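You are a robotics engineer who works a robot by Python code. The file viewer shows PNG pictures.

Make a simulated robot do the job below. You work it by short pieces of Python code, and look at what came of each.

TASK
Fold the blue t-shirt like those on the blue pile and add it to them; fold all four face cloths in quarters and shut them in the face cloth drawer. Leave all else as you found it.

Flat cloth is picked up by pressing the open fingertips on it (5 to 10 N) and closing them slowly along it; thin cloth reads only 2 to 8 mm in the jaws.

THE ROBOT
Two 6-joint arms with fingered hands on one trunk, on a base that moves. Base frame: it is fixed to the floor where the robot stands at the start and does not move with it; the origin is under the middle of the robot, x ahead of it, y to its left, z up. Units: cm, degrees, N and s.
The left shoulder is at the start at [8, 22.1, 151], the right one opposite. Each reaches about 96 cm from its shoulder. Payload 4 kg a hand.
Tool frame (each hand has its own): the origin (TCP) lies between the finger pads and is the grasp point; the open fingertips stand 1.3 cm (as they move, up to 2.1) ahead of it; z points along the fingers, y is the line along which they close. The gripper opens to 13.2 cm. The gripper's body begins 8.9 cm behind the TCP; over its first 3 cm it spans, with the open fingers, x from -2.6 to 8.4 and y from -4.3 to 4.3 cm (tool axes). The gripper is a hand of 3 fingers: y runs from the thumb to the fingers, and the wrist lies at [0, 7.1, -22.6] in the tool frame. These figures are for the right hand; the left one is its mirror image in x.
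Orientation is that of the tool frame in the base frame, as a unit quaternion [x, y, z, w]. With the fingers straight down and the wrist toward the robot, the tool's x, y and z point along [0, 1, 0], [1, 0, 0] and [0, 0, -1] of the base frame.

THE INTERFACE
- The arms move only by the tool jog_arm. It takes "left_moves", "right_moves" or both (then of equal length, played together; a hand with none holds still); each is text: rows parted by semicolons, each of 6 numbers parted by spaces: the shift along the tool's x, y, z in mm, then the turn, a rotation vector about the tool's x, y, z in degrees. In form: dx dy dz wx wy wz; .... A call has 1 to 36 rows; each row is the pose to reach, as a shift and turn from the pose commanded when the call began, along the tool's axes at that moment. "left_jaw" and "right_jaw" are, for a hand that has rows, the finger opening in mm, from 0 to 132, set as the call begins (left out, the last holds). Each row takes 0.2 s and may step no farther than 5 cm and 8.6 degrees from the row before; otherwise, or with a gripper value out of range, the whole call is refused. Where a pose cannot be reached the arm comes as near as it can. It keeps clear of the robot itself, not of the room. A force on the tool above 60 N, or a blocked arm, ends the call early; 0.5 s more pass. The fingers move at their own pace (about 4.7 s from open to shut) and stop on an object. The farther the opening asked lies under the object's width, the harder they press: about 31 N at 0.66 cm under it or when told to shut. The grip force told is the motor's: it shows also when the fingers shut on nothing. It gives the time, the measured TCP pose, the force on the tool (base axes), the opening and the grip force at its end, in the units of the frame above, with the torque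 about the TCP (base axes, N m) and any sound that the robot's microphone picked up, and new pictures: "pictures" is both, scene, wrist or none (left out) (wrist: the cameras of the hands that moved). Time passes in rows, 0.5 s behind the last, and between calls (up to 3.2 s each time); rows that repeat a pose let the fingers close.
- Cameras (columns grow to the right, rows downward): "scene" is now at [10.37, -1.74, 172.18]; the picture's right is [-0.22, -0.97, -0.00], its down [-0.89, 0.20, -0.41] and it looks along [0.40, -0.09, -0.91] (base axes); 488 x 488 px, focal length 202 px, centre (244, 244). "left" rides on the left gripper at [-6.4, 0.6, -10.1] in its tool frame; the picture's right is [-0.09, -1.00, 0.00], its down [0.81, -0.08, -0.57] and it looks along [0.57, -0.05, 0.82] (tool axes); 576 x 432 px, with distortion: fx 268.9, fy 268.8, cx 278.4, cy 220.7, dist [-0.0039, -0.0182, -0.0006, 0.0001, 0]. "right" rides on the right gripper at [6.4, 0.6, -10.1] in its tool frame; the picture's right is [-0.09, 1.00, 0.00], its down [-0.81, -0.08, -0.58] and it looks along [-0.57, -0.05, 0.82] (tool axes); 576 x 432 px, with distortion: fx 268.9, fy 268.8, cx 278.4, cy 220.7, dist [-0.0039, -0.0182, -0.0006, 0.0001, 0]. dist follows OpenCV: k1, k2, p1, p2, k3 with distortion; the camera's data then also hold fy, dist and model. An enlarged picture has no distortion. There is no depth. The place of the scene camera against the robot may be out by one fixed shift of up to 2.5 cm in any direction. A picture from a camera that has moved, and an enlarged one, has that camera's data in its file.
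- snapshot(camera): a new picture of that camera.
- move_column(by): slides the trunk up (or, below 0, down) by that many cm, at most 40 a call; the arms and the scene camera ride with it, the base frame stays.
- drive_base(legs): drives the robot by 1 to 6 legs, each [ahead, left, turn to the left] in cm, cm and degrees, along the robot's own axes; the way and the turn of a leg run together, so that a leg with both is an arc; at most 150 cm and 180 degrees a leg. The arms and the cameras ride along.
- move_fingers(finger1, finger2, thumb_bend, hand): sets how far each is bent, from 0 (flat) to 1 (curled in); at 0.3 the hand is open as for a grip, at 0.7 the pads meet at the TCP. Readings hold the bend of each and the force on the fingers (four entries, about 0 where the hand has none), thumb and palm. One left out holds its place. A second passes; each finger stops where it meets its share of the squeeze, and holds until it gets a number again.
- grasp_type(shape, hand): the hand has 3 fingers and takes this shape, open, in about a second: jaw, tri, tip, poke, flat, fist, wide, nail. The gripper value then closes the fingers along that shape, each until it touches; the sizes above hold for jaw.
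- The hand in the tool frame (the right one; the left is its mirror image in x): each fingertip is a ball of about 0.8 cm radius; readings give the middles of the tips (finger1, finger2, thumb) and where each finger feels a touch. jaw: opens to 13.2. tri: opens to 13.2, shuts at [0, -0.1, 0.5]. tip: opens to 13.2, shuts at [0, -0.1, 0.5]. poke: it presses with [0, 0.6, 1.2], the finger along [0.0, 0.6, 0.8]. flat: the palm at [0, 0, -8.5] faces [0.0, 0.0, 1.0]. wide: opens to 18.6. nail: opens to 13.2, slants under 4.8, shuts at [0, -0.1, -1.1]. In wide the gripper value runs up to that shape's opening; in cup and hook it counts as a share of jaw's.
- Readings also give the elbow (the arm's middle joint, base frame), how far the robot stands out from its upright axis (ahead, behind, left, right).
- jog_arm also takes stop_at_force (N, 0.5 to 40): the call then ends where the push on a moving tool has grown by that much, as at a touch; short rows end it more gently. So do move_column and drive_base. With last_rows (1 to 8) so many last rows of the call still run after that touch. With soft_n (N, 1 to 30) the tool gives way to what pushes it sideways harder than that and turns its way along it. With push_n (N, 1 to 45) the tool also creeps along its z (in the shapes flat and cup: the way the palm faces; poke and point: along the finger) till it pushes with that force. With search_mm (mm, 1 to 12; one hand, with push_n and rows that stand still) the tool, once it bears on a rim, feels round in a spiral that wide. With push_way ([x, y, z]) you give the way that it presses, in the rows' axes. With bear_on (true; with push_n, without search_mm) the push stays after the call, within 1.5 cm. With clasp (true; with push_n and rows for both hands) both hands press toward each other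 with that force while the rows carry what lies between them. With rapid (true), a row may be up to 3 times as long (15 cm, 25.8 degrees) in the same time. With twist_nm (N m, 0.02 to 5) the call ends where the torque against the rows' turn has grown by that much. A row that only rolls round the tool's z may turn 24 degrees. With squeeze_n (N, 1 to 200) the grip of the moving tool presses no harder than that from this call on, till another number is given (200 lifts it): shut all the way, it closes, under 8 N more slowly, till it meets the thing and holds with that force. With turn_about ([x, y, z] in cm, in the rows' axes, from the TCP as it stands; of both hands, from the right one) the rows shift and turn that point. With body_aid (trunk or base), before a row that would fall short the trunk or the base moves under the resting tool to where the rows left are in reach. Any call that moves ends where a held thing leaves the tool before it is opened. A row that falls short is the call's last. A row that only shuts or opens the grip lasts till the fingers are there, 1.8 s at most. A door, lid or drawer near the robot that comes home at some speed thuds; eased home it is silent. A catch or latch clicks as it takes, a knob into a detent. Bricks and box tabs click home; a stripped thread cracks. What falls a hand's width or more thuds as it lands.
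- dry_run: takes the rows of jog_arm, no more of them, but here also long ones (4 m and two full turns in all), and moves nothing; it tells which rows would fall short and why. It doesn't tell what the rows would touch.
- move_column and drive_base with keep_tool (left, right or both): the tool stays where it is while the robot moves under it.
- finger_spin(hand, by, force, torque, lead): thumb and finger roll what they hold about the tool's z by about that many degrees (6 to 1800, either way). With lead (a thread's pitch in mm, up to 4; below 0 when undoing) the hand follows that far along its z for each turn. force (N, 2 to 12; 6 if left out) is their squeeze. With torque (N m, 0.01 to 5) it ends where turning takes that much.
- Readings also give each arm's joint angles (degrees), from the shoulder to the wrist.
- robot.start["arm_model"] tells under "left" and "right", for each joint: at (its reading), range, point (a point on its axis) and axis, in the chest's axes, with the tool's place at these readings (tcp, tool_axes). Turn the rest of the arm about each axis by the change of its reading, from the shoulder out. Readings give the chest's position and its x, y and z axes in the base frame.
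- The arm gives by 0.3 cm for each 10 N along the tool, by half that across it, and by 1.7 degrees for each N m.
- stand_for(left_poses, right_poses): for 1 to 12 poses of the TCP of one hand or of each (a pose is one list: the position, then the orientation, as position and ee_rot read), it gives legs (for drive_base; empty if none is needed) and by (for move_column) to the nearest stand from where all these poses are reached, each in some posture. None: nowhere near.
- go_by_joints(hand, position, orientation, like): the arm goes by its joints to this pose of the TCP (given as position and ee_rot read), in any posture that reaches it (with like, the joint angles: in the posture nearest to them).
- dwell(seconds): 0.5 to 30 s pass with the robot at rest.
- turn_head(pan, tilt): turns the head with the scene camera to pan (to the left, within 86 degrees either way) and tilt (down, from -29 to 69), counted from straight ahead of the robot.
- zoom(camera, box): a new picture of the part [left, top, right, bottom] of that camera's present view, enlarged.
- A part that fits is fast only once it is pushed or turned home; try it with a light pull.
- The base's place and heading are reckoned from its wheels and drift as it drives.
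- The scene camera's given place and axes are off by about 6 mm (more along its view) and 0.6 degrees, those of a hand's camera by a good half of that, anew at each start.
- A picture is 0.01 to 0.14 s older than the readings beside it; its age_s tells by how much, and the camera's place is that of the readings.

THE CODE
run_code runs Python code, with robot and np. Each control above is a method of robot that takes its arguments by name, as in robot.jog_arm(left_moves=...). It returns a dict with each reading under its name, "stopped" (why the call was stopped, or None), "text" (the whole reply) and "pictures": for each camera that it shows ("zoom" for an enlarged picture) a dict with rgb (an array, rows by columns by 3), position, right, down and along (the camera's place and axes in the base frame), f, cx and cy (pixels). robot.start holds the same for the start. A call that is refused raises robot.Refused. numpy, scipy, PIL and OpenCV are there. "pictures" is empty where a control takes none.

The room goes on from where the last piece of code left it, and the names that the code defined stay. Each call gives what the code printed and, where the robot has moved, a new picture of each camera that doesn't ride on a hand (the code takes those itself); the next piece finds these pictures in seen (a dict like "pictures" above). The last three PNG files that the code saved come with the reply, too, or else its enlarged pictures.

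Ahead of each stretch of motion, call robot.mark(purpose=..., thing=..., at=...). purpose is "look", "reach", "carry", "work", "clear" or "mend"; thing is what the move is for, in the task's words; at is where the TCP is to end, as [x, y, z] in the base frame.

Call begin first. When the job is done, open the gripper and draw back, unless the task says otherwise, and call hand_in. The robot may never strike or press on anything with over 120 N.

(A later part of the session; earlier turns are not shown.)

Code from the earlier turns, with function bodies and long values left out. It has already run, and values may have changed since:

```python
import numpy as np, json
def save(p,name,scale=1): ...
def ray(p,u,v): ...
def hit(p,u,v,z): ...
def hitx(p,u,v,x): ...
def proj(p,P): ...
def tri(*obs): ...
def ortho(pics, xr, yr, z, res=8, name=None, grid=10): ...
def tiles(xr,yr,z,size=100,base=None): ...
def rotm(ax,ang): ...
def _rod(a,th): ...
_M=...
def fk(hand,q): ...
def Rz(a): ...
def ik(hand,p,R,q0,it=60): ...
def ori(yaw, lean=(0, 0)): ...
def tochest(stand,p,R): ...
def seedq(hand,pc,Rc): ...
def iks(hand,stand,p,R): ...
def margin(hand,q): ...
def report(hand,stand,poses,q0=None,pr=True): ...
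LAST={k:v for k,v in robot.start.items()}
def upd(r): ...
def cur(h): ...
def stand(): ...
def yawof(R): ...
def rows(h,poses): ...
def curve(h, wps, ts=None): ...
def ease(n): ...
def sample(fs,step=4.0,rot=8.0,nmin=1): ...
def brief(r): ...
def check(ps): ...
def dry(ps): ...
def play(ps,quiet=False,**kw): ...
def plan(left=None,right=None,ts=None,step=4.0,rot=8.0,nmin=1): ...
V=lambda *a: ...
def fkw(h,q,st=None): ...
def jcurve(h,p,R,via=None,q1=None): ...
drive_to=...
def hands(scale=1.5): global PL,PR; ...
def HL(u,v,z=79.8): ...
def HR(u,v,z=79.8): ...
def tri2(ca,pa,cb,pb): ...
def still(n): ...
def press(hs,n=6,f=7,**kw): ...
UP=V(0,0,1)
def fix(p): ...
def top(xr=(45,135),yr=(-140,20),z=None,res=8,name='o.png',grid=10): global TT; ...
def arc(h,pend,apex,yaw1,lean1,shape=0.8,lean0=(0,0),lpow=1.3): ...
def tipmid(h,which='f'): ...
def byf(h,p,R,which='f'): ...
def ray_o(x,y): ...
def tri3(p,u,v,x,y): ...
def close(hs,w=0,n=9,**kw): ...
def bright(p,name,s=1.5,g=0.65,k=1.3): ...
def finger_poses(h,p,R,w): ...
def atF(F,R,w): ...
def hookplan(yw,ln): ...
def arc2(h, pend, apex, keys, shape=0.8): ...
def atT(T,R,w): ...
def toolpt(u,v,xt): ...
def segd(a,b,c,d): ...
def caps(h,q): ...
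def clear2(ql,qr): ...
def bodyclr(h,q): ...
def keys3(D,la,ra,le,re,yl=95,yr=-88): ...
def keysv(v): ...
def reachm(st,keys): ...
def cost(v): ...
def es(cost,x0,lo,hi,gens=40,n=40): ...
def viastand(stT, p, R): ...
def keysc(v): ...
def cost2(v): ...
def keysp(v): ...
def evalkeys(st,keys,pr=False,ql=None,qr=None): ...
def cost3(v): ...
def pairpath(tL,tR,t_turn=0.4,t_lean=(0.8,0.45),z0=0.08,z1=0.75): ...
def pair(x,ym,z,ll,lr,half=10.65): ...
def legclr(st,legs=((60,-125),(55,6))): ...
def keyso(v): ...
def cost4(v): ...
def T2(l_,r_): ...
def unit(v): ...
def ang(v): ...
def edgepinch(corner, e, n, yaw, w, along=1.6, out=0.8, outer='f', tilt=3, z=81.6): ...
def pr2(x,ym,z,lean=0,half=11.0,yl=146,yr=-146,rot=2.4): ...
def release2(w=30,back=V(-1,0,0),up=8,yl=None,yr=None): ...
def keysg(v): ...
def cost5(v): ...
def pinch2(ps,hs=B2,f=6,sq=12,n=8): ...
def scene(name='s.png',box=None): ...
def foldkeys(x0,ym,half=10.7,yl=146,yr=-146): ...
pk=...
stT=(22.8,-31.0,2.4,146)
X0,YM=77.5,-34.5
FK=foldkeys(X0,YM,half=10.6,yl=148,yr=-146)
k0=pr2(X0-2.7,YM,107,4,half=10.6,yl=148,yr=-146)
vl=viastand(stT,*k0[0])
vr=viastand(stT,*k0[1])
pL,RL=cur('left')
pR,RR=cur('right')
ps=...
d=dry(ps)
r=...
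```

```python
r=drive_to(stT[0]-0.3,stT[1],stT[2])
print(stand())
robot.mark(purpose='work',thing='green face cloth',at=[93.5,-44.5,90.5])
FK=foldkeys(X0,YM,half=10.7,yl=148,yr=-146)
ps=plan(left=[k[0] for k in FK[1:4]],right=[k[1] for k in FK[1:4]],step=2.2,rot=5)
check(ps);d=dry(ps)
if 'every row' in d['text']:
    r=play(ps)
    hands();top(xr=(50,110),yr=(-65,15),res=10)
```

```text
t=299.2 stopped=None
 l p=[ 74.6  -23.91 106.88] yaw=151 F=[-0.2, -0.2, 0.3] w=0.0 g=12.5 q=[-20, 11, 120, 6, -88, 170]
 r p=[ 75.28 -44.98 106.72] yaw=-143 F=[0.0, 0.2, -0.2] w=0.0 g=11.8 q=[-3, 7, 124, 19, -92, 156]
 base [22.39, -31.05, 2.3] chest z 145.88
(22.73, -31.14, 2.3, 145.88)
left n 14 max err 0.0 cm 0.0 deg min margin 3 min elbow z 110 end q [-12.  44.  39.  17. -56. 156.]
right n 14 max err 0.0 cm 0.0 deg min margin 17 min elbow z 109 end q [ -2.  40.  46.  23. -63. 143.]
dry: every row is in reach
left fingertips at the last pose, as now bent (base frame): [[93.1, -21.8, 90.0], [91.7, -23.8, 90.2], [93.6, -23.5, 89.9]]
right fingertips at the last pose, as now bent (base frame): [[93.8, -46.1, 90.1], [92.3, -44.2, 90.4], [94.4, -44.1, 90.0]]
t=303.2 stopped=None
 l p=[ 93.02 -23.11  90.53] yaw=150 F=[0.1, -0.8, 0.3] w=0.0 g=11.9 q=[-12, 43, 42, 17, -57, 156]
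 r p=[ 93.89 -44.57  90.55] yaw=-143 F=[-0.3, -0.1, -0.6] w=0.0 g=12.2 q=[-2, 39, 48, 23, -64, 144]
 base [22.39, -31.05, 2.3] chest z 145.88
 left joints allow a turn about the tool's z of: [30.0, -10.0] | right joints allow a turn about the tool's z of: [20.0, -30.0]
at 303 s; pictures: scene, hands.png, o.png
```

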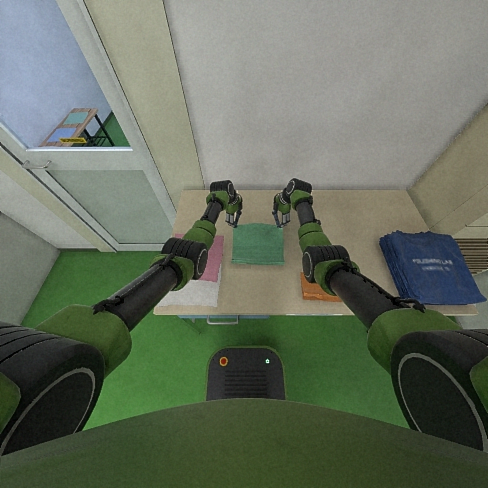

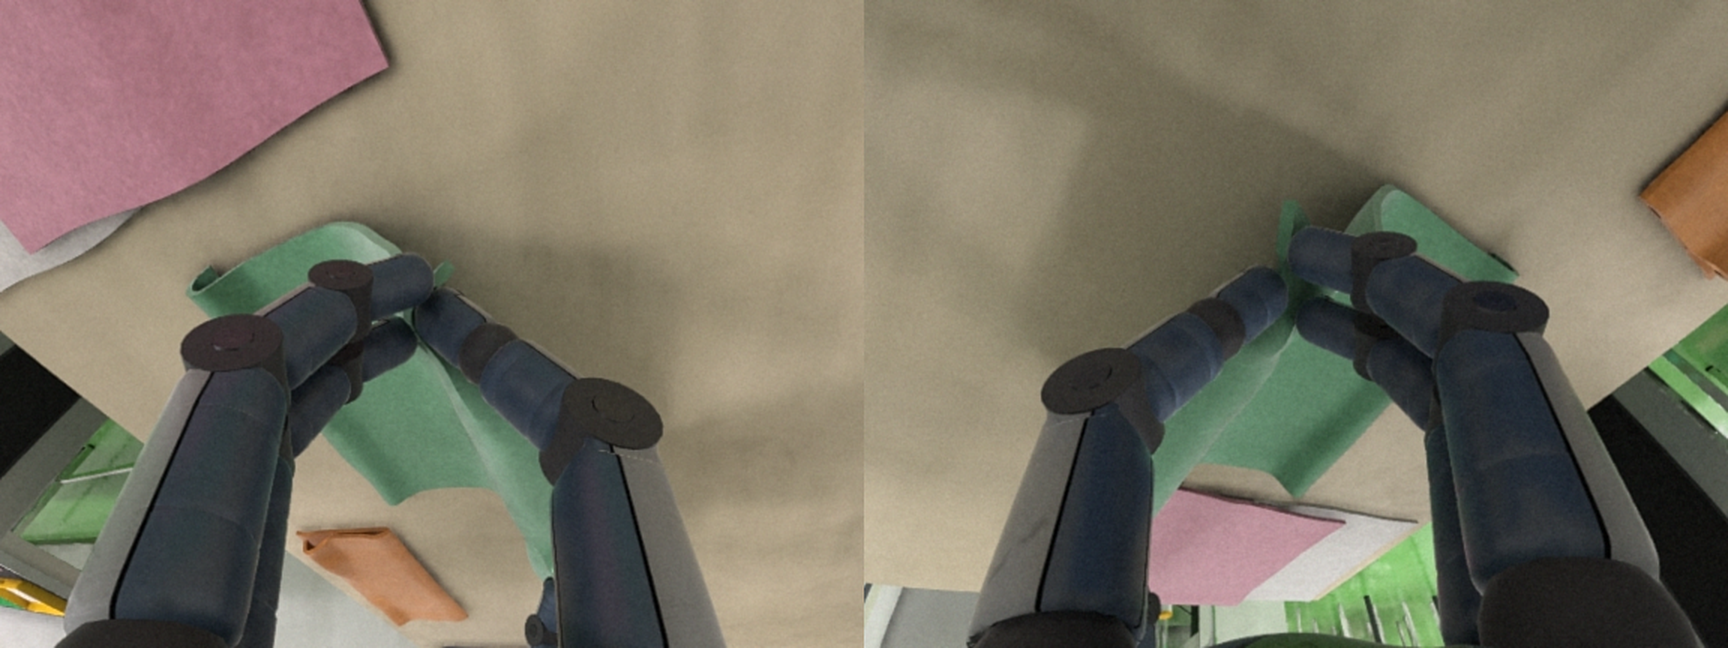

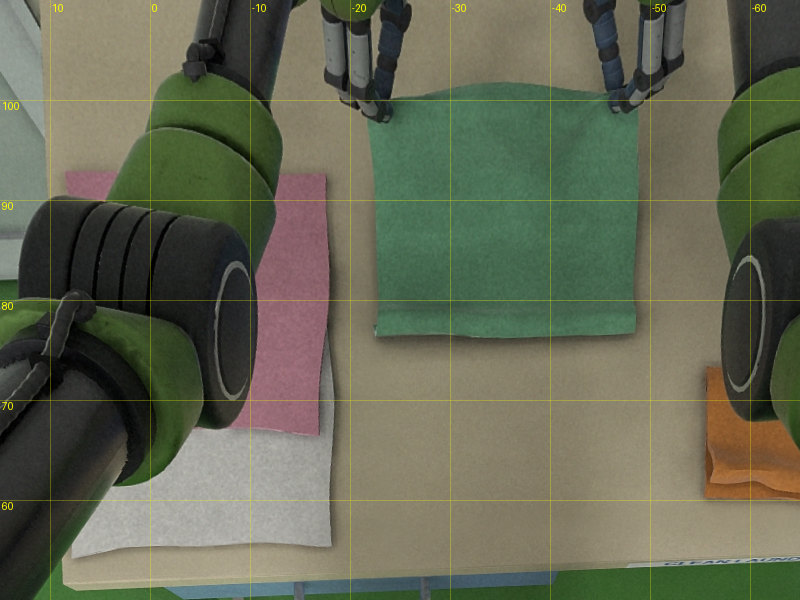

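```python
robot.mark(purpose='mend',thing='green face cloth',at=[73,-45,106.5])
W=[(85,99,-4),(78,105,-3),(72.5,106.6,-3)]
K=[pr2(x,YM+(x-X0)*0.042,z,l,half=10.8,yl=145,yr=-146) for x,z,l in W]
ps=plan(left=[k[0] for k in K],right=[k[1] for k in K],step=2.8,rot=5)
check(ps);d=dry(ps)
if 'every row' in d['text']:
    r=play(ps)
    hands();scene(box=[190,200,330,340])
```

```text
left n 12 max err 0.0 cm 0.0 deg min margin 3 min elbow z 110 end q [-19.  11. 120.  11. -95. 169.]
right n 12 max err 0.0 cm 0.0 deg min margin 14 min elbow z 109 end q [ -3.   8. 124.  20. -99. 158.]
dry: every row is in reach
left fingertips at the last pose, as now bent (base frame): [[72.2, -22.6, 106.1], [70.8, -24.6, 106.1], [72.7, -24.4, 106.1]]
right fingertips at the last pose, as now bent (base frame): [[72.8, -46.9, 106.1], [71.4, -45.0, 106.3], [73.6, -44.9, 106.1]]
t=306.2 stopped=None
 l p=[ 72.05 -23.98 106.68] yaw=148 F=[0.4, -0.4, -0.1] w=0.0 g=11.9 q=[-19, 11, 120, 11, -95, 170]
 r p=[ 72.98 -45.32 106.69] yaw=-144 F=[0.1, -0.3, -0.7] w=0.0 g=11.6 q=[-3, 9, 124, 20, -99, 159]
 base [22.39, -31.05, 2.3] chest z 145.88
 left joints allow a turn about the tool's z of: [60.0, 0.0] | right joints allow a turn about the tool's z of: [10.0, -40.0]
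at 308 s; pictures: scene, hands.png, s.png
```

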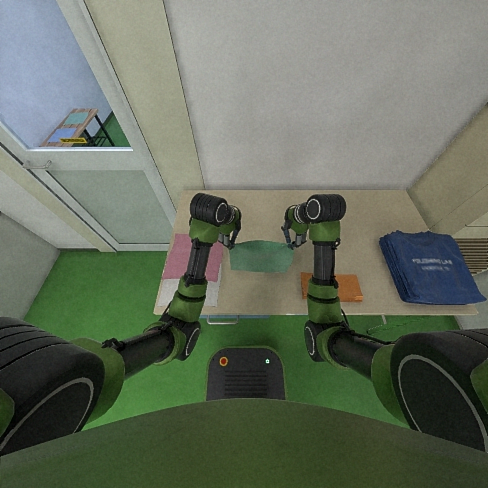

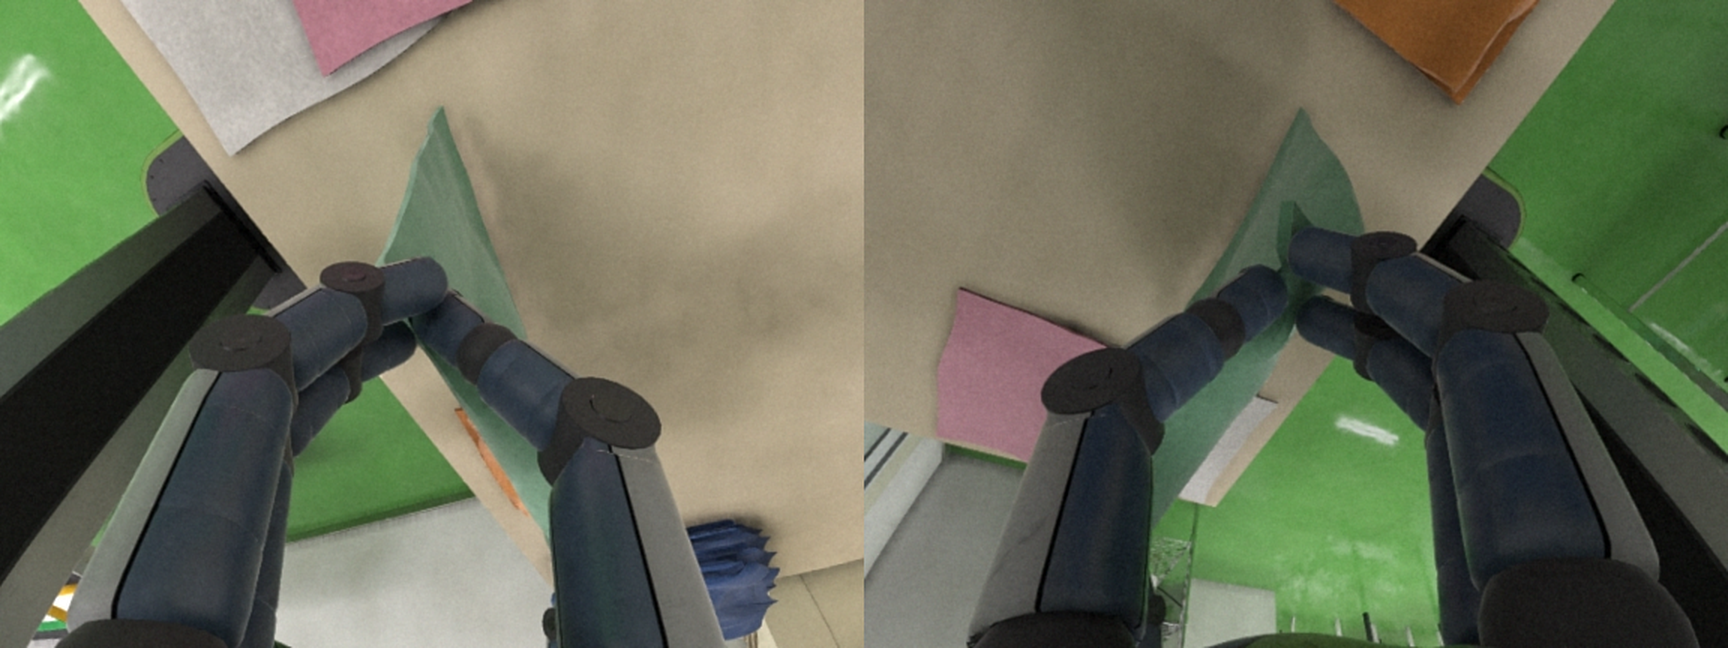

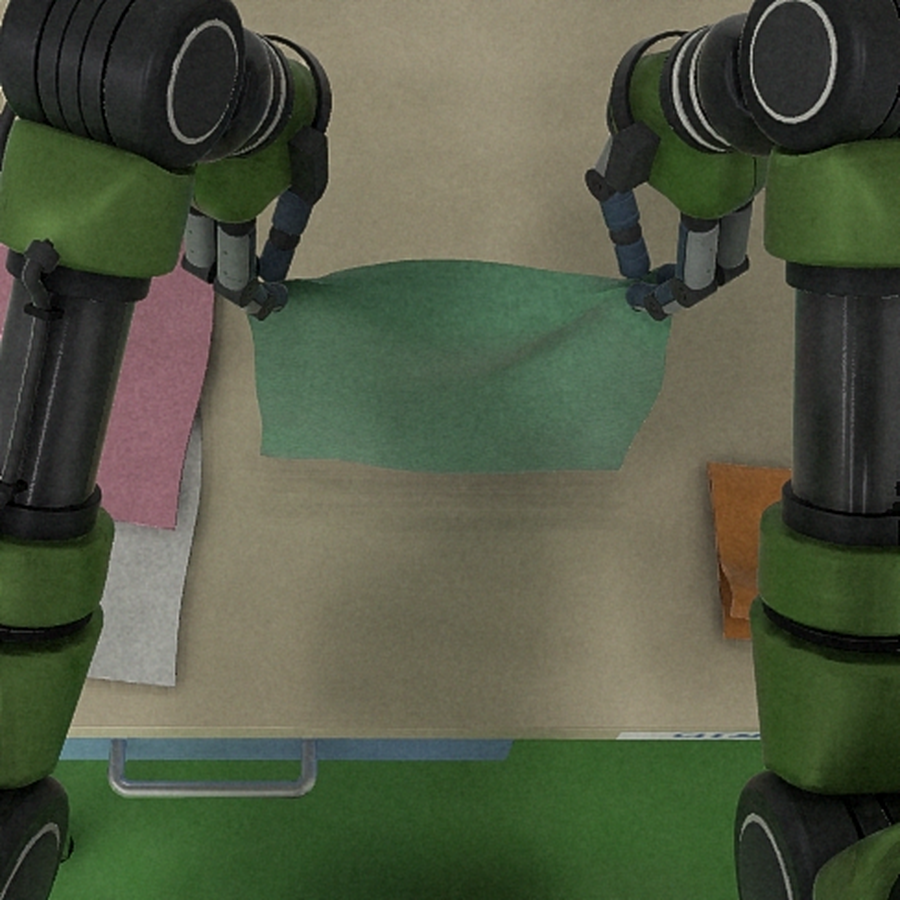

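```python
Z=fix(robot.zoom(camera='scene',box=[190,200,330,340])['pictures']['zoom']);k=Z['rgb'].shape[1]/900
def tri2(p1,uv1,p2,uv2):
    o1,d1=np.array(p1['position']),None
    return tri([(p1,*uv1),(p2,*uv2)])
try:
    print(tri2(PL,(443/1.5,107/1.5),Z,(261*k,456*k)))
    print(tri2(PR,((1301-864)/1.5,107/1.5),Z,(620*k,469*k)))
except Exception as e: print(e)
z1=robot.zoom(camera='left',box=[220,130,360,260])
```

```text
not enough values to unpack (expected 3, got 2)
at 310 s; pictures: 659_zoom.png, 660_zoom.png
```

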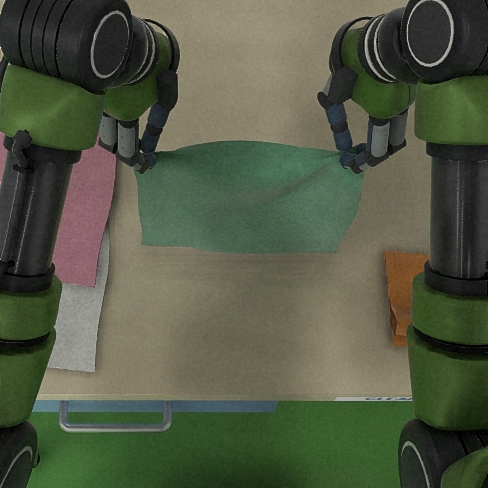

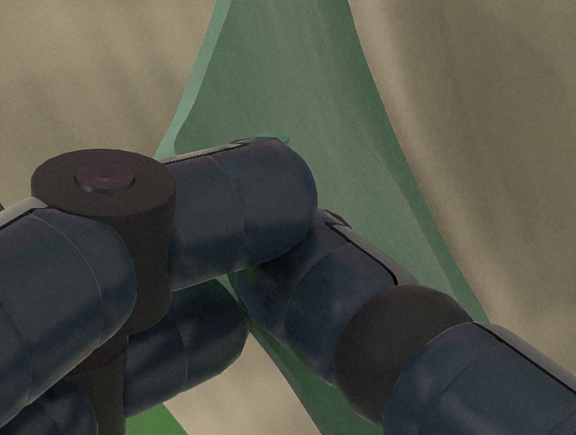

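```python
print(tri((PL,443/1.5,107/1.5),(Z,261*k,456*k)))
print(tri((PR,(1301-864)/1.5,107/1.5),(Z,620*k,469*k)))
print(LAST['left_finger forces'],LAST['left_fingertips'],LAST['right_finger forces'])
```

```text
(array([ 73.49, -22.66,  77.89]), [0.19, 0.19])
(array([ 71.72, -48.7 ,  82.  ]), [0.12, 0.12])
[0.1, 0.1, 0.0, 0.1, 0.0, 0.0] [[-1.2, 0.07, 0.39], [1.16, 0.65, 0.68], [0.06, -0.66, 0.38]] [0.0, 0.0, 0.1, 0.0, 0.0, 0.0]
at 310 s; pictures: none, as the robot has not moved
```

```python
robot.mark(purpose='work',thing='green face cloth',at=[93.5,-44.5,91])
W=[(79,104.7,-4),(85,102,-6),(90,97.5,-8),(93.5,91,-10)]
K=[pr2(x,YM+(x-X0)*0.042,z,l,half=10.7,yl=146,yr=-146) for x,z,l in W]
ps=plan(left=[k[0] for k in K],right=[k[1] for k in K],step=2.6,rot=5)
check(ps);d=dry(ps)
if 'every row' in d['text']:
    r=play(ps)
    hands();top(xr=(50,110),yr=(-65,15),res=10)
```

```text
left n 13 max err 0.0 cm 0.0 deg min margin 3 min elbow z 110 end q [-12.  44.  40.  19. -57. 154.]
right n 13 max err 0.0 cm 0.0 deg min margin 14 min elbow z 110 end q [ -2.  40.  46.  23. -63. 144.]
dry: every row is in reach
left fingertips at the last pose, as now bent (base frame): [[93.5, -22.1, 90.6], [91.7, -23.8, 90.6], [93.5, -23.5, 90.5]]
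right fingertips at the last pose, as now bent (base frame): [[93.8, -46.1, 90.5], [92.4, -44.2, 90.8], [94.5, -44.1, 90.4]]
t=312.9 stopped=None
 l p=[ 93.07 -23.23  91.02] yaw=148 F=[0.3, -0.1, 0.1] w=0.0 g=12.3 q=[-12, 43, 42, 18, -58, 154]
 r p=[ 93.99 -44.54  91.02] yaw=-143 F=[-0.6, 0.0, -0.2] w=0.0 g=11.7 q=[-2, 39, 49, 23, -64, 144]
 base [22.39, -31.05, 2.3] chest z 145.88
 left joints allow a turn about the tool's z of: [30.0, -10.0] | right joints allow a turn about the tool's z of: [20.0, -30.0]
at 313 s; pictures: scene, hands.png, o.png
```

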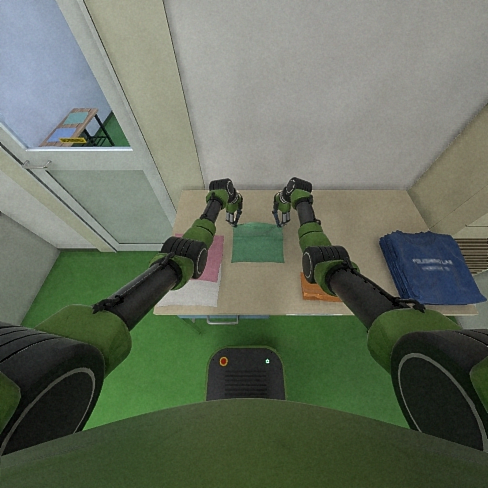

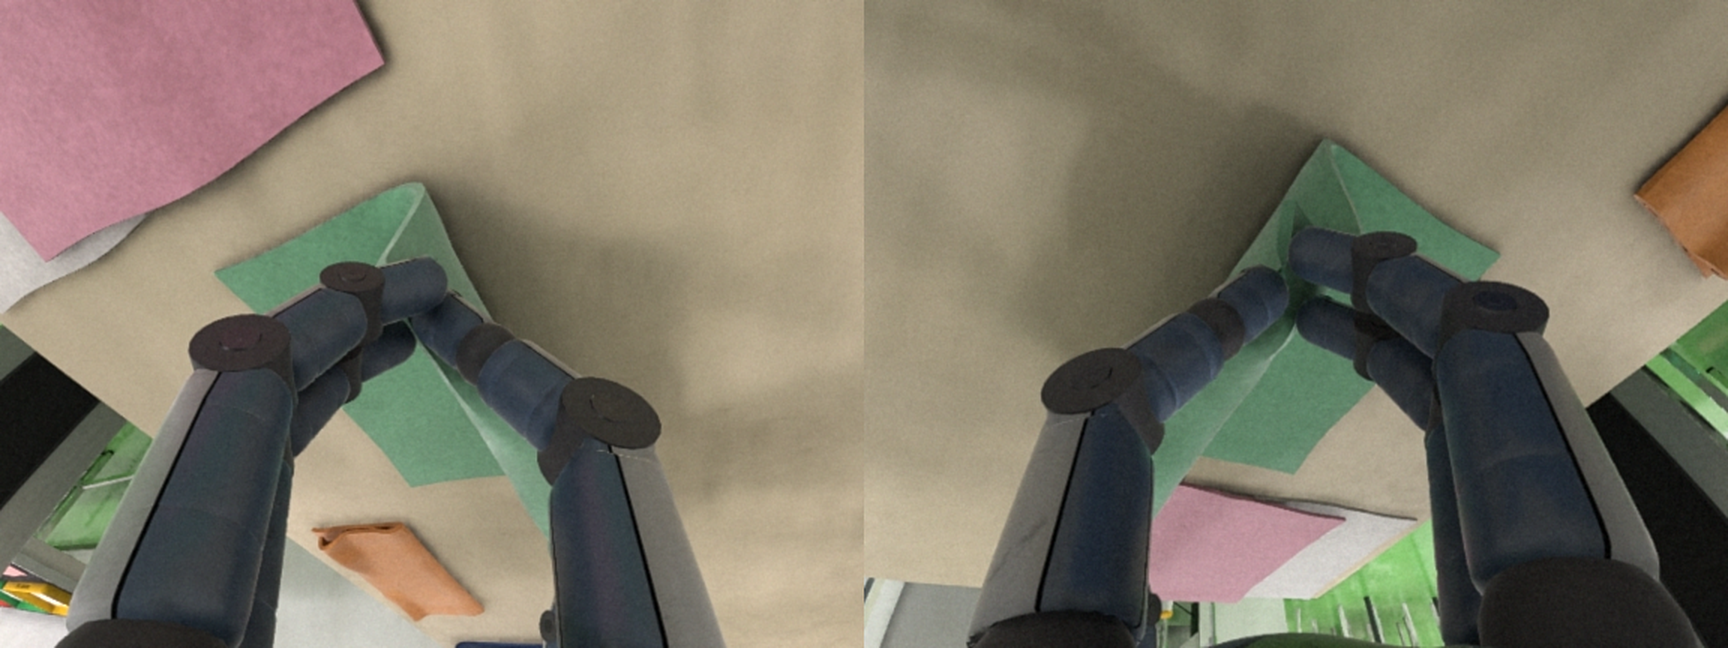

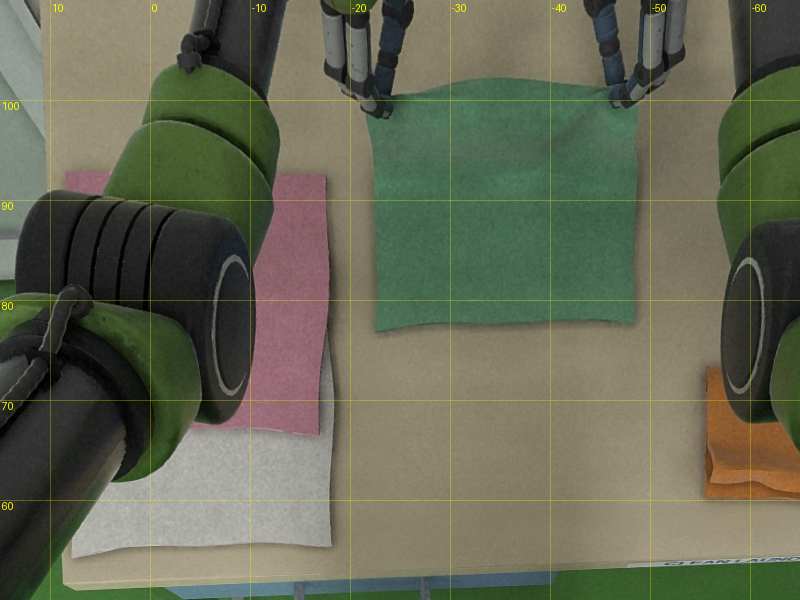

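```python
print('green near L',HL(216,271,80.3),'near R',HR(1499,256,80.3))
print('green near R from left cam',HL(412,487,80.3),'near L from right',HR(1295,473,80.3))
print('pink far R',HL(383,63,80.3),'pink near R',HL(48,260,80.7))
print(LAST['left_position'],LAST['right_position'])
```

```text
green near L [ 77.08 -22.01  80.3 ] near R [ 78.11 -48.13  80.3 ]
green near R from left cam [ 77.68 -48.44  80.3 ] near L from right [ 77.24 -22.84  80.3 ]
pink far R [ 92.61 -17.13  80.3 ] pink near R [ 66.14 -16.38  80.7 ]
[93.07, -23.23, 91.02] [93.99, -44.54, 91.02]
at 313 s; pictures: none, as the robot has not moved
```

```python
robot.mark(purpose='work',thing='green face cloth',at=[80,-45.2,83.3])
x0=77.55
W=[(x0+12.5,92.6,0),(x0+6.7,89.2,14),(x0+1.8,83.3,26)]
K=[pr2(x,-34.5+(x-x0)*0.042,z,l,half=10.7,yl=146,yr=-146) for x,z,l in W]
K[-1]=((K[-1][0][0]+V(-0.3,0,0),K[-1][0][1]),(K[-1][1][0]+V(0.2,0,0),K[-1][1][1]))
ps=plan(left=[k[0] for k in K],right=[k[1] for k in K],step=2.2,rot=5)
check(ps);d=dry(ps)
if 'every row' in d['text']:
    r=play(ps)
    hands();top(xr=(50,110),yr=(-65,15),res=10)
```

```text
left n 12 max err 0.0 cm 0.1 deg min margin 14 min elbow z 108 end q [-22.  -3.  87.   5. -21. 158.]
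right n 12 max err 0.0 cm 0.0 deg min margin 27 min elbow z 108 end q [ -3.  -6.  90.  41. -29. 117.]
dry: every row is in reach
left fingertips at the last pose, as now bent (base frame): [[79.2, -22.7, 83.2], [77.6, -24.3, 82.1], [79.3, -24.1, 83.1]]
right fingertips at the last pose, as now bent (base frame): [[80.1, -46.7, 82.8], [78.8, -44.8, 82.3], [80.7, -44.7, 83.2]]
t=315.9 stopped=None
 l p=[ 78.5  -23.82  83.26] yaw=146 F=[-0.9, 0.5, 2.1] w=0.0 g=11.7 q=[-22, -3, 87, 5, -22, 158]
 r p=[ 79.89 -45.12  83.35] yaw=-141 F=[1.2, -0.3, -0.4] w=0.0 g=11.7 q=[-3, -6, 90, 39, -30, 118]
 base [22.39, -31.05, 2.3] chest z 145.88
 left joints allow a turn about the tool's z of: [0.0, 0.0] | right joints allow a turn about the tool's z of: [10.0, -320.0]
at 316 s; pictures: scene, hands.png, o.png
```

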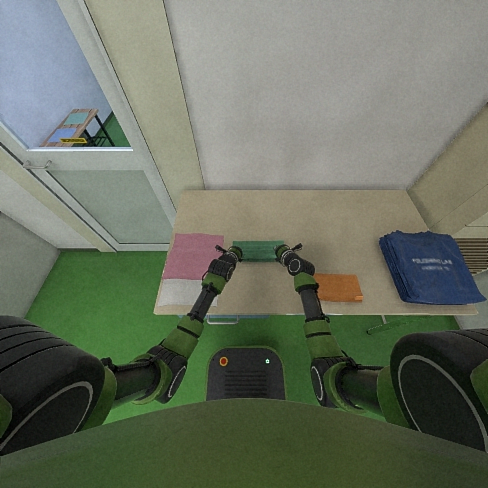

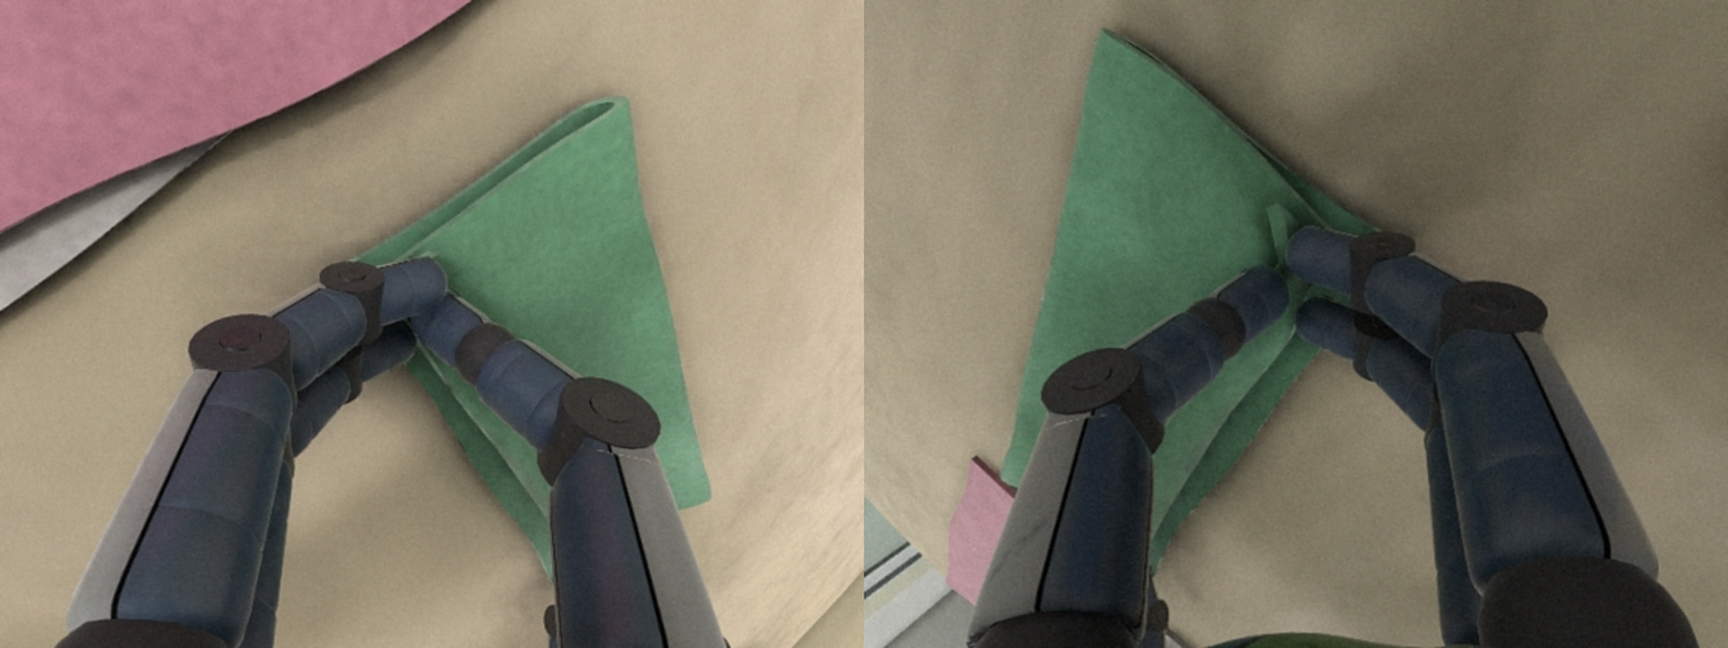

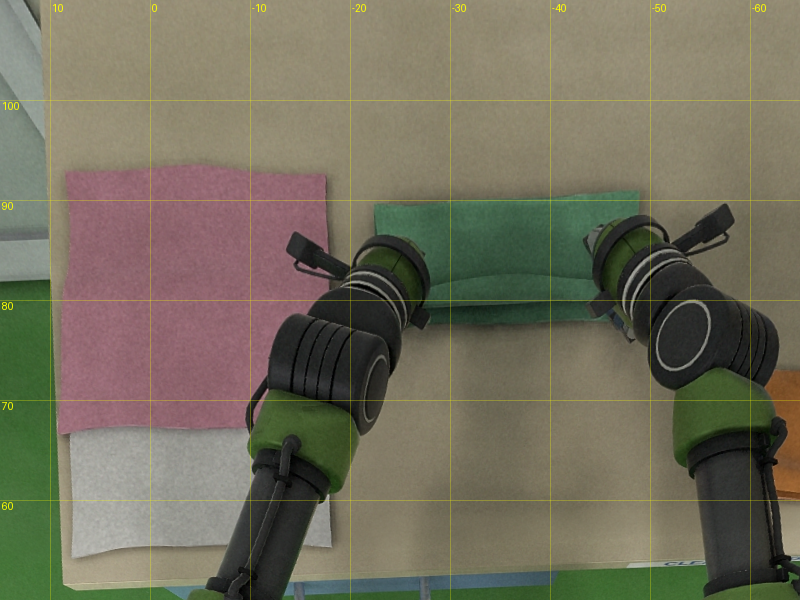

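```python
def farpinch(cL,cR,yl=146,yr=-143,z=82.1):
    e=unit(cR-cL);n=V(e[1],-e[0],0)
    if n[0]>0:n=-n
    a=(cL+e*2.9+n*0.95,ori(yl,V(np.cos(np.radians(yl)),np.sin(np.radians(yl)),0)[:2]*2))
    b=(cR-e*2.9+n*0.95,ori(yr,V(np.cos(np.radians(yr)),np.sin(np.radians(yr)),0)[:2]*2))
    a[0][2]=z;b[0][2]=z
    return a,b
a,b=farpinch(V(92.9,8.8,80),V(92.6,-17.2,80),yl=148,yr=-145)
s=stand()
for zc in (126,129,132): print(zc,reachm((*s[:3],zc),[(a,b,(0,0))]),np.round(evalkeys((*s[:3],zc),[(a,b,(0,0))],pr=True),1))
DZ=17
pL,RL=cur('left');pR,RR=cur('right')
hl=(a[0]+V(-1.5,0,6+DZ),a[1]);hr=(b[0]+V(-1.5,0,6+DZ),b[1])
ps=plan(left=[(pL+V(-.3,0,.3),RL),(pL+V(-1.2,0,2),RL),(pL+V(-1,1,8),ori(146,(12,0))),hl],right=[(pR+V(-.3,0,.3),RR),(pR+V(-1.2,0,2),RR),(pR+V(-1,1,8),ori(-143,(12,0))),hr],ts=[.17,.3,.48,1],nmin=10)
check(ps);d=dry(ps);print([np.round(p[0],1) for p in ps['left'][:9]])
```

```text
[92.  6. 82.] [ 15.  38.  68.  28. -81. 132.] [-30.  50.  47.   2. -59. 172.] [ 2.2  0.  10.8 17.7]
126 3.2248620047259493 [ 2.2  0.  10.8 17.7]
[92.  6. 82.] [ 15.  37.  65.  29. -77. 130.] [-30.  50.  41.   2. -53. 172.] [ 2.1  0.  10.8 17.8]
129 2.2457492939270907 [ 2.1  0.  10.8 17.8]
[92.  6. 82.] [ 15.  37.  60.  29. -73. 128.] [-30.  52.  33.   2. -47. 172.] [ 1.9  0.  10.8 18.3]
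132 1.1530425715941135 [ 1.9  0.  10.8 18.3]
left n 26 max err 0.0 cm 0.0 deg min margin 12 min elbow z 108 end q [ 16.  37.  76.  28. -86. 135.]
right n 26 max err 0.9 cm 5.8 deg min margin 0 min elbow z 108 end q [-31.  47.  57.   1. -66. 172.]
dry: right hand would fall short: row 24, 25, 26 (row 24: joint 6 at its end (1 is at the shoulder); short by 3.1 cm and 1.0 degrees; no clear posture reaches the last pose from here; it does with the base 0.0 cm ahead and 10.0 to the left; it does with the tool turned by [-5.0, -30.0, 1.0] degrees about the base axes; with body_aid the robot looks for a place from which the rows are in reach)
left fingertips at the last pose, as now bent (base frame): [[90.8, 7.1, 104.8], [89.0, 5.4, 104.5], [90.8, 5.7, 104.7]]
right fingertips at the last pose, as now bent (base frame): [[90.1, -15.8, 104.5], [88.7, -13.9, 104.6], [90.7, -13.9, 104.7]]
[array([ 78.5, -23.8,  83.3]), array([ 78.5, -23.8,  83.3]), array([ 78.4, -23.8,  83.4]), array([ 78.3, -23.8,  83.4]), array([ 78.2, -23.8,  83.6]), array([ 77.9, -23.8,  83.9]), array([ 77.5, -23.8,  84.5]), array([ 77.3, -23.8,  85.2]), array([ 77.3, -23.8,  86.1])]
at 316 s; pictures: scene
```

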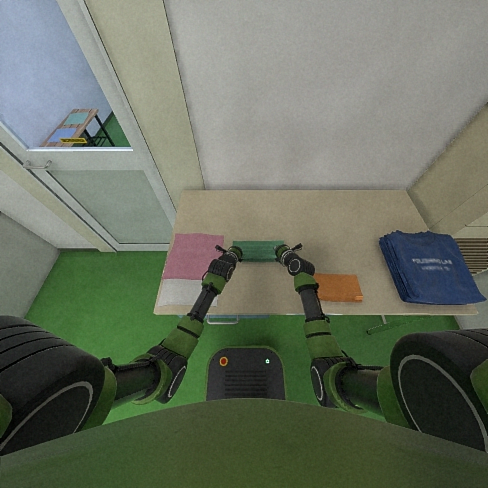

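```python
a,b=farpinch(V(92.9,8.8,80),V(92.6,-17.0,80),yl=152,yr=-134)
hl=(a[0]+V(-1.0,0,6+DZ),a[1]);hr=(b[0]+V(-1.0,0,6+DZ),b[1])
ps=plan(left=[(pL+V(-.3,0,.3),RL),(pL+V(-1.2,0,2),RL),(pL+V(-1,1,8),ori(146,(12,0))),hl],right=[(pR+V(-.3,0,.3),RR),(pR+V(-1.2,0,2),RR),(pR+V(-1,1,8),ori(-141,(12,0))),hr],ts=[.17,.3,.48,1],nmin=10)
check(ps);d=dry(ps)
if 'every row' in d['text']:
    robot.mark(purpose='clear',thing='green face cloth',at=[79,-44,91])
    r=play({h:p[:12] for h,p in ps.items()},left_jaw=27,right_jaw=27)
    hands()
```

```text
left n 27 max err 0.0 cm 0.0 deg min margin 12 min elbow z 108 end q [ 15.  37.  75.  26. -84. 139.]
right n 27 max err 0.0 cm 0.0 deg min margin 7 min elbow z 108 end q [-30.  49.  54.  10. -66. 165.]
dry: every row is in reach
left fingertips at the last pose, as now bent (base frame): [[91.3, 7.2, 104.8], [89.6, 5.3, 104.5], [91.3, 5.8, 104.7]]
right fingertips at the last pose, as now bent (base frame): [[90.9, -15.6, 104.5], [89.1, -14.0, 104.6], [91.2, -13.6, 104.7]]
t=320.2 stopped=None
 l p=[ 77.5  -23.09  89.88] yaw=146 F=[-0.3, 0.0, 1.1] w=2.8 g=0.1 q=[-18, -1, 100, 11, -47, 156]
 r p=[ 78.9  -44.47  89.99] yaw=-141 F=[1.1, 0.4, -0.7] w=2.7 g=0.1 q=[-4, -2, 102, 24, -53, 138]
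 base [22.39, -31.05, 2.3] chest z 145.88
 left joints allow a turn about the tool's z of: [120.0, -10.0] | right joints allow a turn about the tool's z of: [20.0, -100.0]
at 320 s; pictures: scene, hands.png
```

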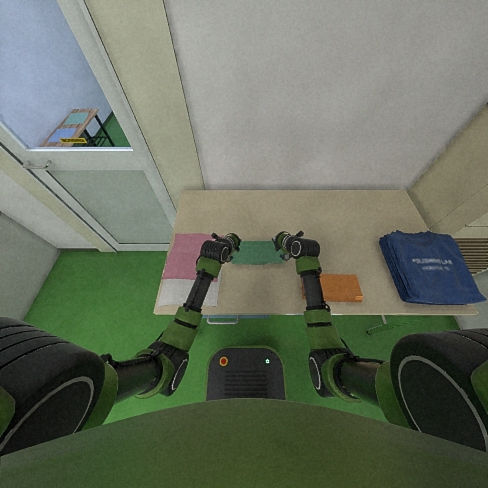

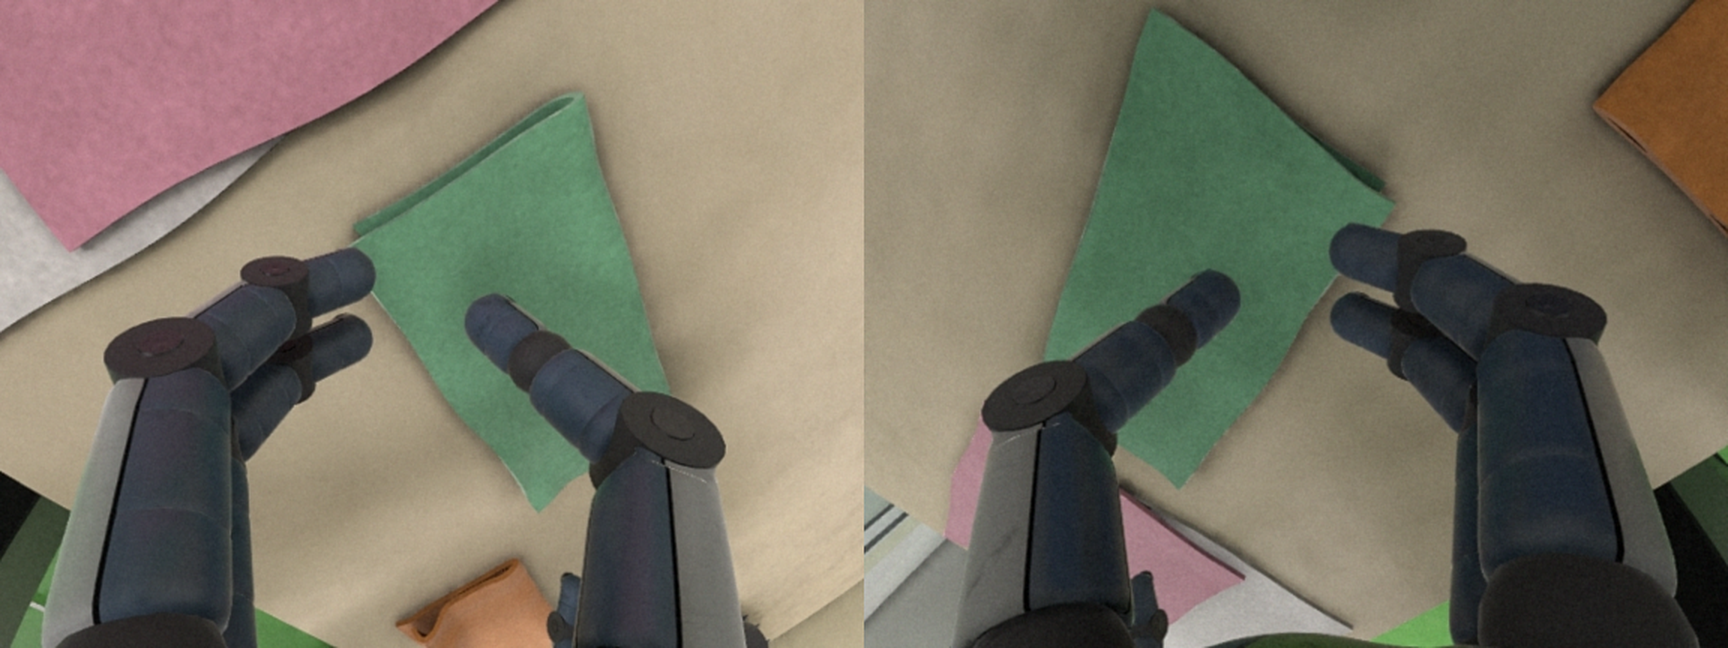

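```python
robot.mark(purpose='reach',thing='pink face cloth',at=[float(v) for v in b[0]])
ps=plan(left=[hl],right=[hr],step=3.6)
check(ps);d=dry(ps)
if 'every row' in d['text']:
    r=play(ps)
    r=upd(robot.move_column(by=-DZ));brief(r)
    hands();top(xr=(50,110),yr=(-85,15),res=9)
```

```text
left n 12 max err 0.0 cm 0.0 deg min margin 18 min elbow z 108 end q [ 15.  37.  76.  26. -84. 139.]
right n 12 max err 0.0 cm 0.0 deg min margin 7 min elbow z 108 end q [-30.  49.  54.  10. -66. 165.]
dry: every row is in reach
left fingertips at the last pose, as now bent (base frame): [[89.5, 8.0, 104.8], [88.4, 5.9, 104.8], [93.0, 4.8, 104.7]]
right fingertips at the last pose, as now bent (base frame): [[89.9, -16.5, 104.7], [88.2, -14.8, 104.7], [92.1, -12.5, 104.6]]
t=323.9 stopped=None
 l p=[ 90.93   5.9  105.15] yaw=152 F=[-0.4, -0.1, -0.1] w=2.8 g=0.0 q=[15, 37, 77, 26, -85, 139]
 r p=[ 90.67 -14.08 105.12] yaw=-134 F=[0.3, 0.2, -0.7] w=2.7 g=0.1 q=[-30, 48, 56, 9, -67, 165]
 base [22.39, -31.05, 2.3] chest z 145.88
 left joints allow a turn about the tool's z of: [70.0, -30.0] | right joints allow a turn about the tool's z of: [0.0, -60.0]
t=326.6 stopped=None
 l p=[90.92  5.85 88.21] yaw=152 F=[-0.1, -0.2, 0.3] w=2.8 g=0.1 q=[15, 37, 77, 26, -85, 139]
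 r p=[ 90.62 -14.06  88.18] yaw=-134 F=[0.2, 0.0, -0.4] w=2.7 g=0.0 q=[-30, 48, 56, 9, -67, 165]
 base [22.4, -31.05, 2.3] chest z 128.88
at 327 s; pictures: scene, hands.png, o.png
```

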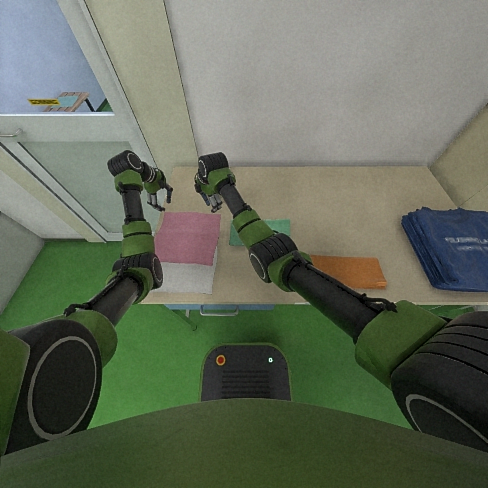

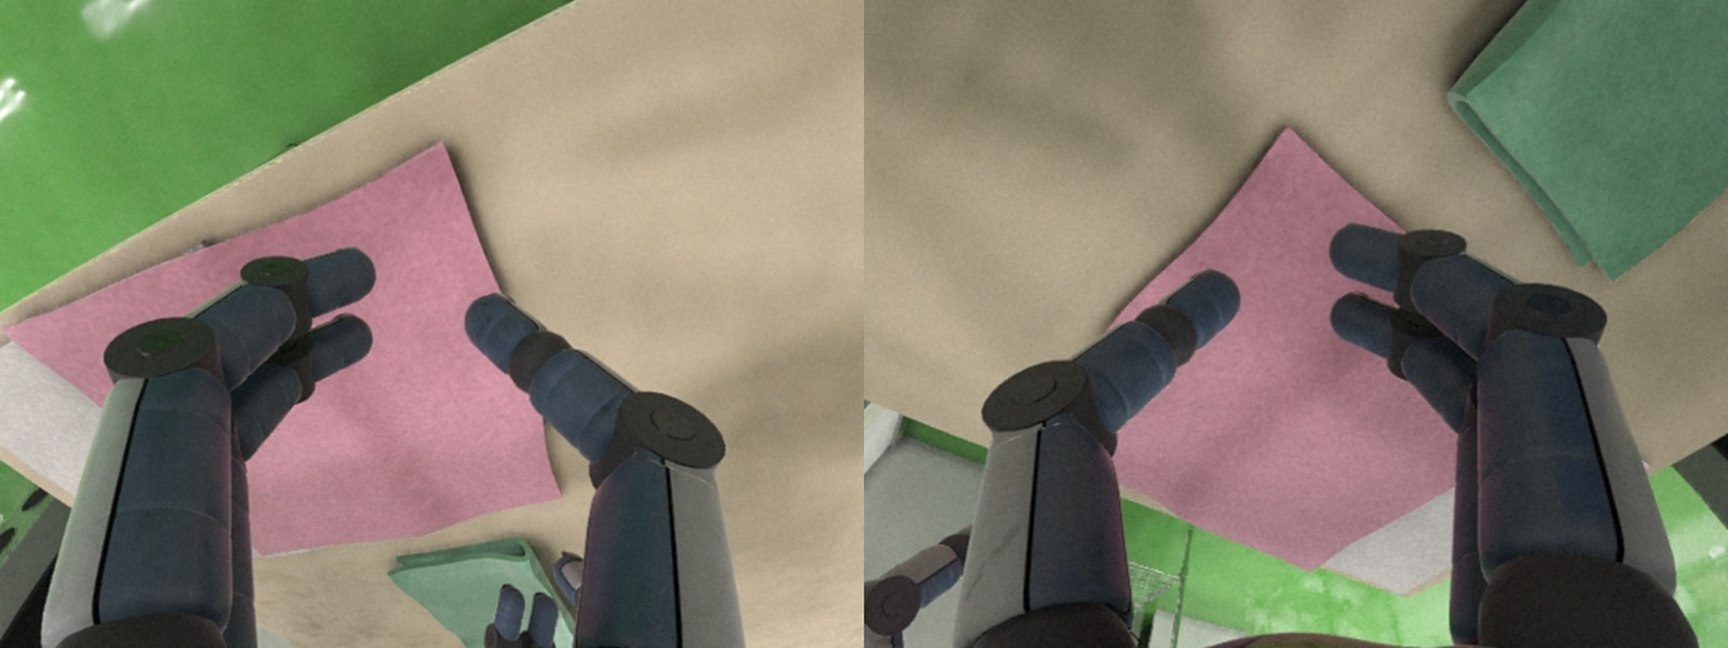

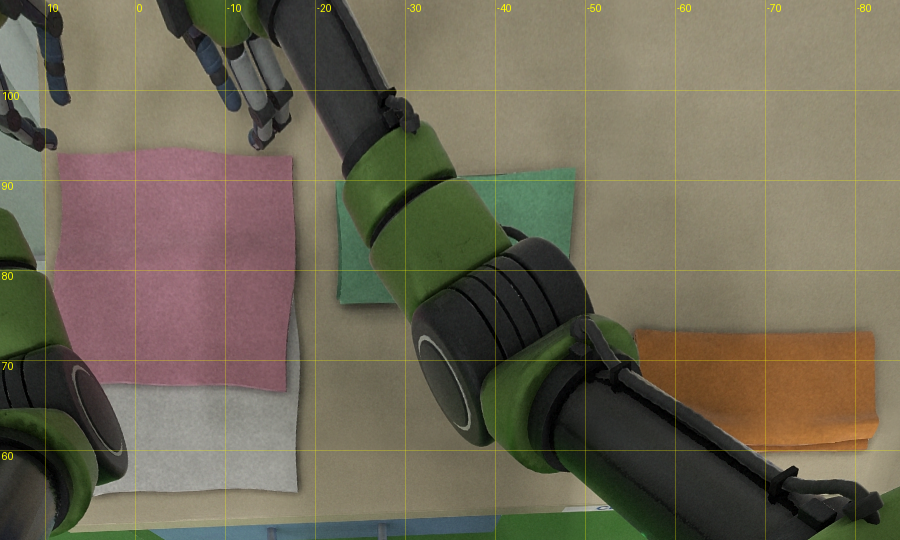

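```python
cL=HL(443,142,80.4);cR=HR(1287,126,80.4);print(cL,cR,HL(497,285,80.4),HR(1190,247,80.4))
a,b=farpinch(cL,cR+V(0,0.15,0),yl=152,yr=-134)
print(finger_poses('left',*a,27),finger_poses('right',*b,27))
ps=plan(left=[(a[0]+UP*2,a[1]),a],right=[(b[0]+UP*2,b[1]),b],ts=[.6,1],nmin=5)
check(ps);d=dry(ps)
if 'every row' in d['text'] and abs(cL[0]-92.9)<1 and abs(cR[1]+17.2)<1: print(pinch2(ps))
```

```text
[92.97  8.78 80.4 ] [ 92.8  -17.41  80.4 ] [93.15  1.63 80.4 ] [ 92.92 -10.61  80.4 ]
[array([89.5,  5.9, 81.7]), array([90.6,  8. , 81.7]), array([93.9,  4.9, 81.6])] [array([ 91.2, -16.8,  81.7]), array([ 89.5, -15.1,  81.7]), array([ 93.4, -12.8,  81.6])]
left n 5 max err 0.0 cm 0.0 deg min margin 32 min elbow z 101 end q [ 15.  36.  67.  27. -76. 135.]
right n 5 max err 0.0 cm 0.0 deg min margin 8 min elbow z 107 end q [-29.  50.  41.  11. -55. 162.]
dry: every row is in reach
left fingertips at the last pose, as now bent (base frame): [[90.6, 8.0, 81.6], [89.5, 5.9, 81.6], [94.0, 4.8, 81.6]]
right fingertips at the last pose, as now bent (base frame): [[91.2, -16.8, 81.6], [89.5, -15.1, 81.6], [93.4, -12.8, 81.6]]
t=330.0 stopped=None
 l p=[92.01  5.91 81.67] yaw=152 F=[0.0, -0.3, 6.0] w=2.73 g=0.1 q=[15, 36, 66, 27, -75, 134]
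 r p=[ 91.92 -14.37  81.63] yaw=-134 F=[-1.2, -0.7, 6.3] w=2.65 g=0.0 q=[-29, 50, 40, 11, -54, 162]
 base [22.39, -31.05, 2.3] chest z 128.89
 left joints allow a turn about the tool's z of: [70.0, -30.0] | right joints allow a turn about the tool's z of: [0.0, -30.0]
t=333.4 stopped=None
 l p=[92.01  5.87 81.81] yaw=152 F=[0.2, -1.1, 6.1] w=0.0 g=11.9 q=[15, 36, 66, 27, -75, 134]
 r p=[ 91.91 -14.37  81.75] yaw=-134 F=[-0.1, 0.7, 6.1] w=0.0 g=12.2 q=[-29, 50, 41, 11, -54, 162]
 base [22.39, -31.05, 2.3] chest z 128.89
 left joints allow a turn about the tool's z of: [70.0, -30.0] | right joints allow a turn about the tool's z of: [0.0, -30.0]
True
at 333 s; pictures: scene, before.png, hands.png
```

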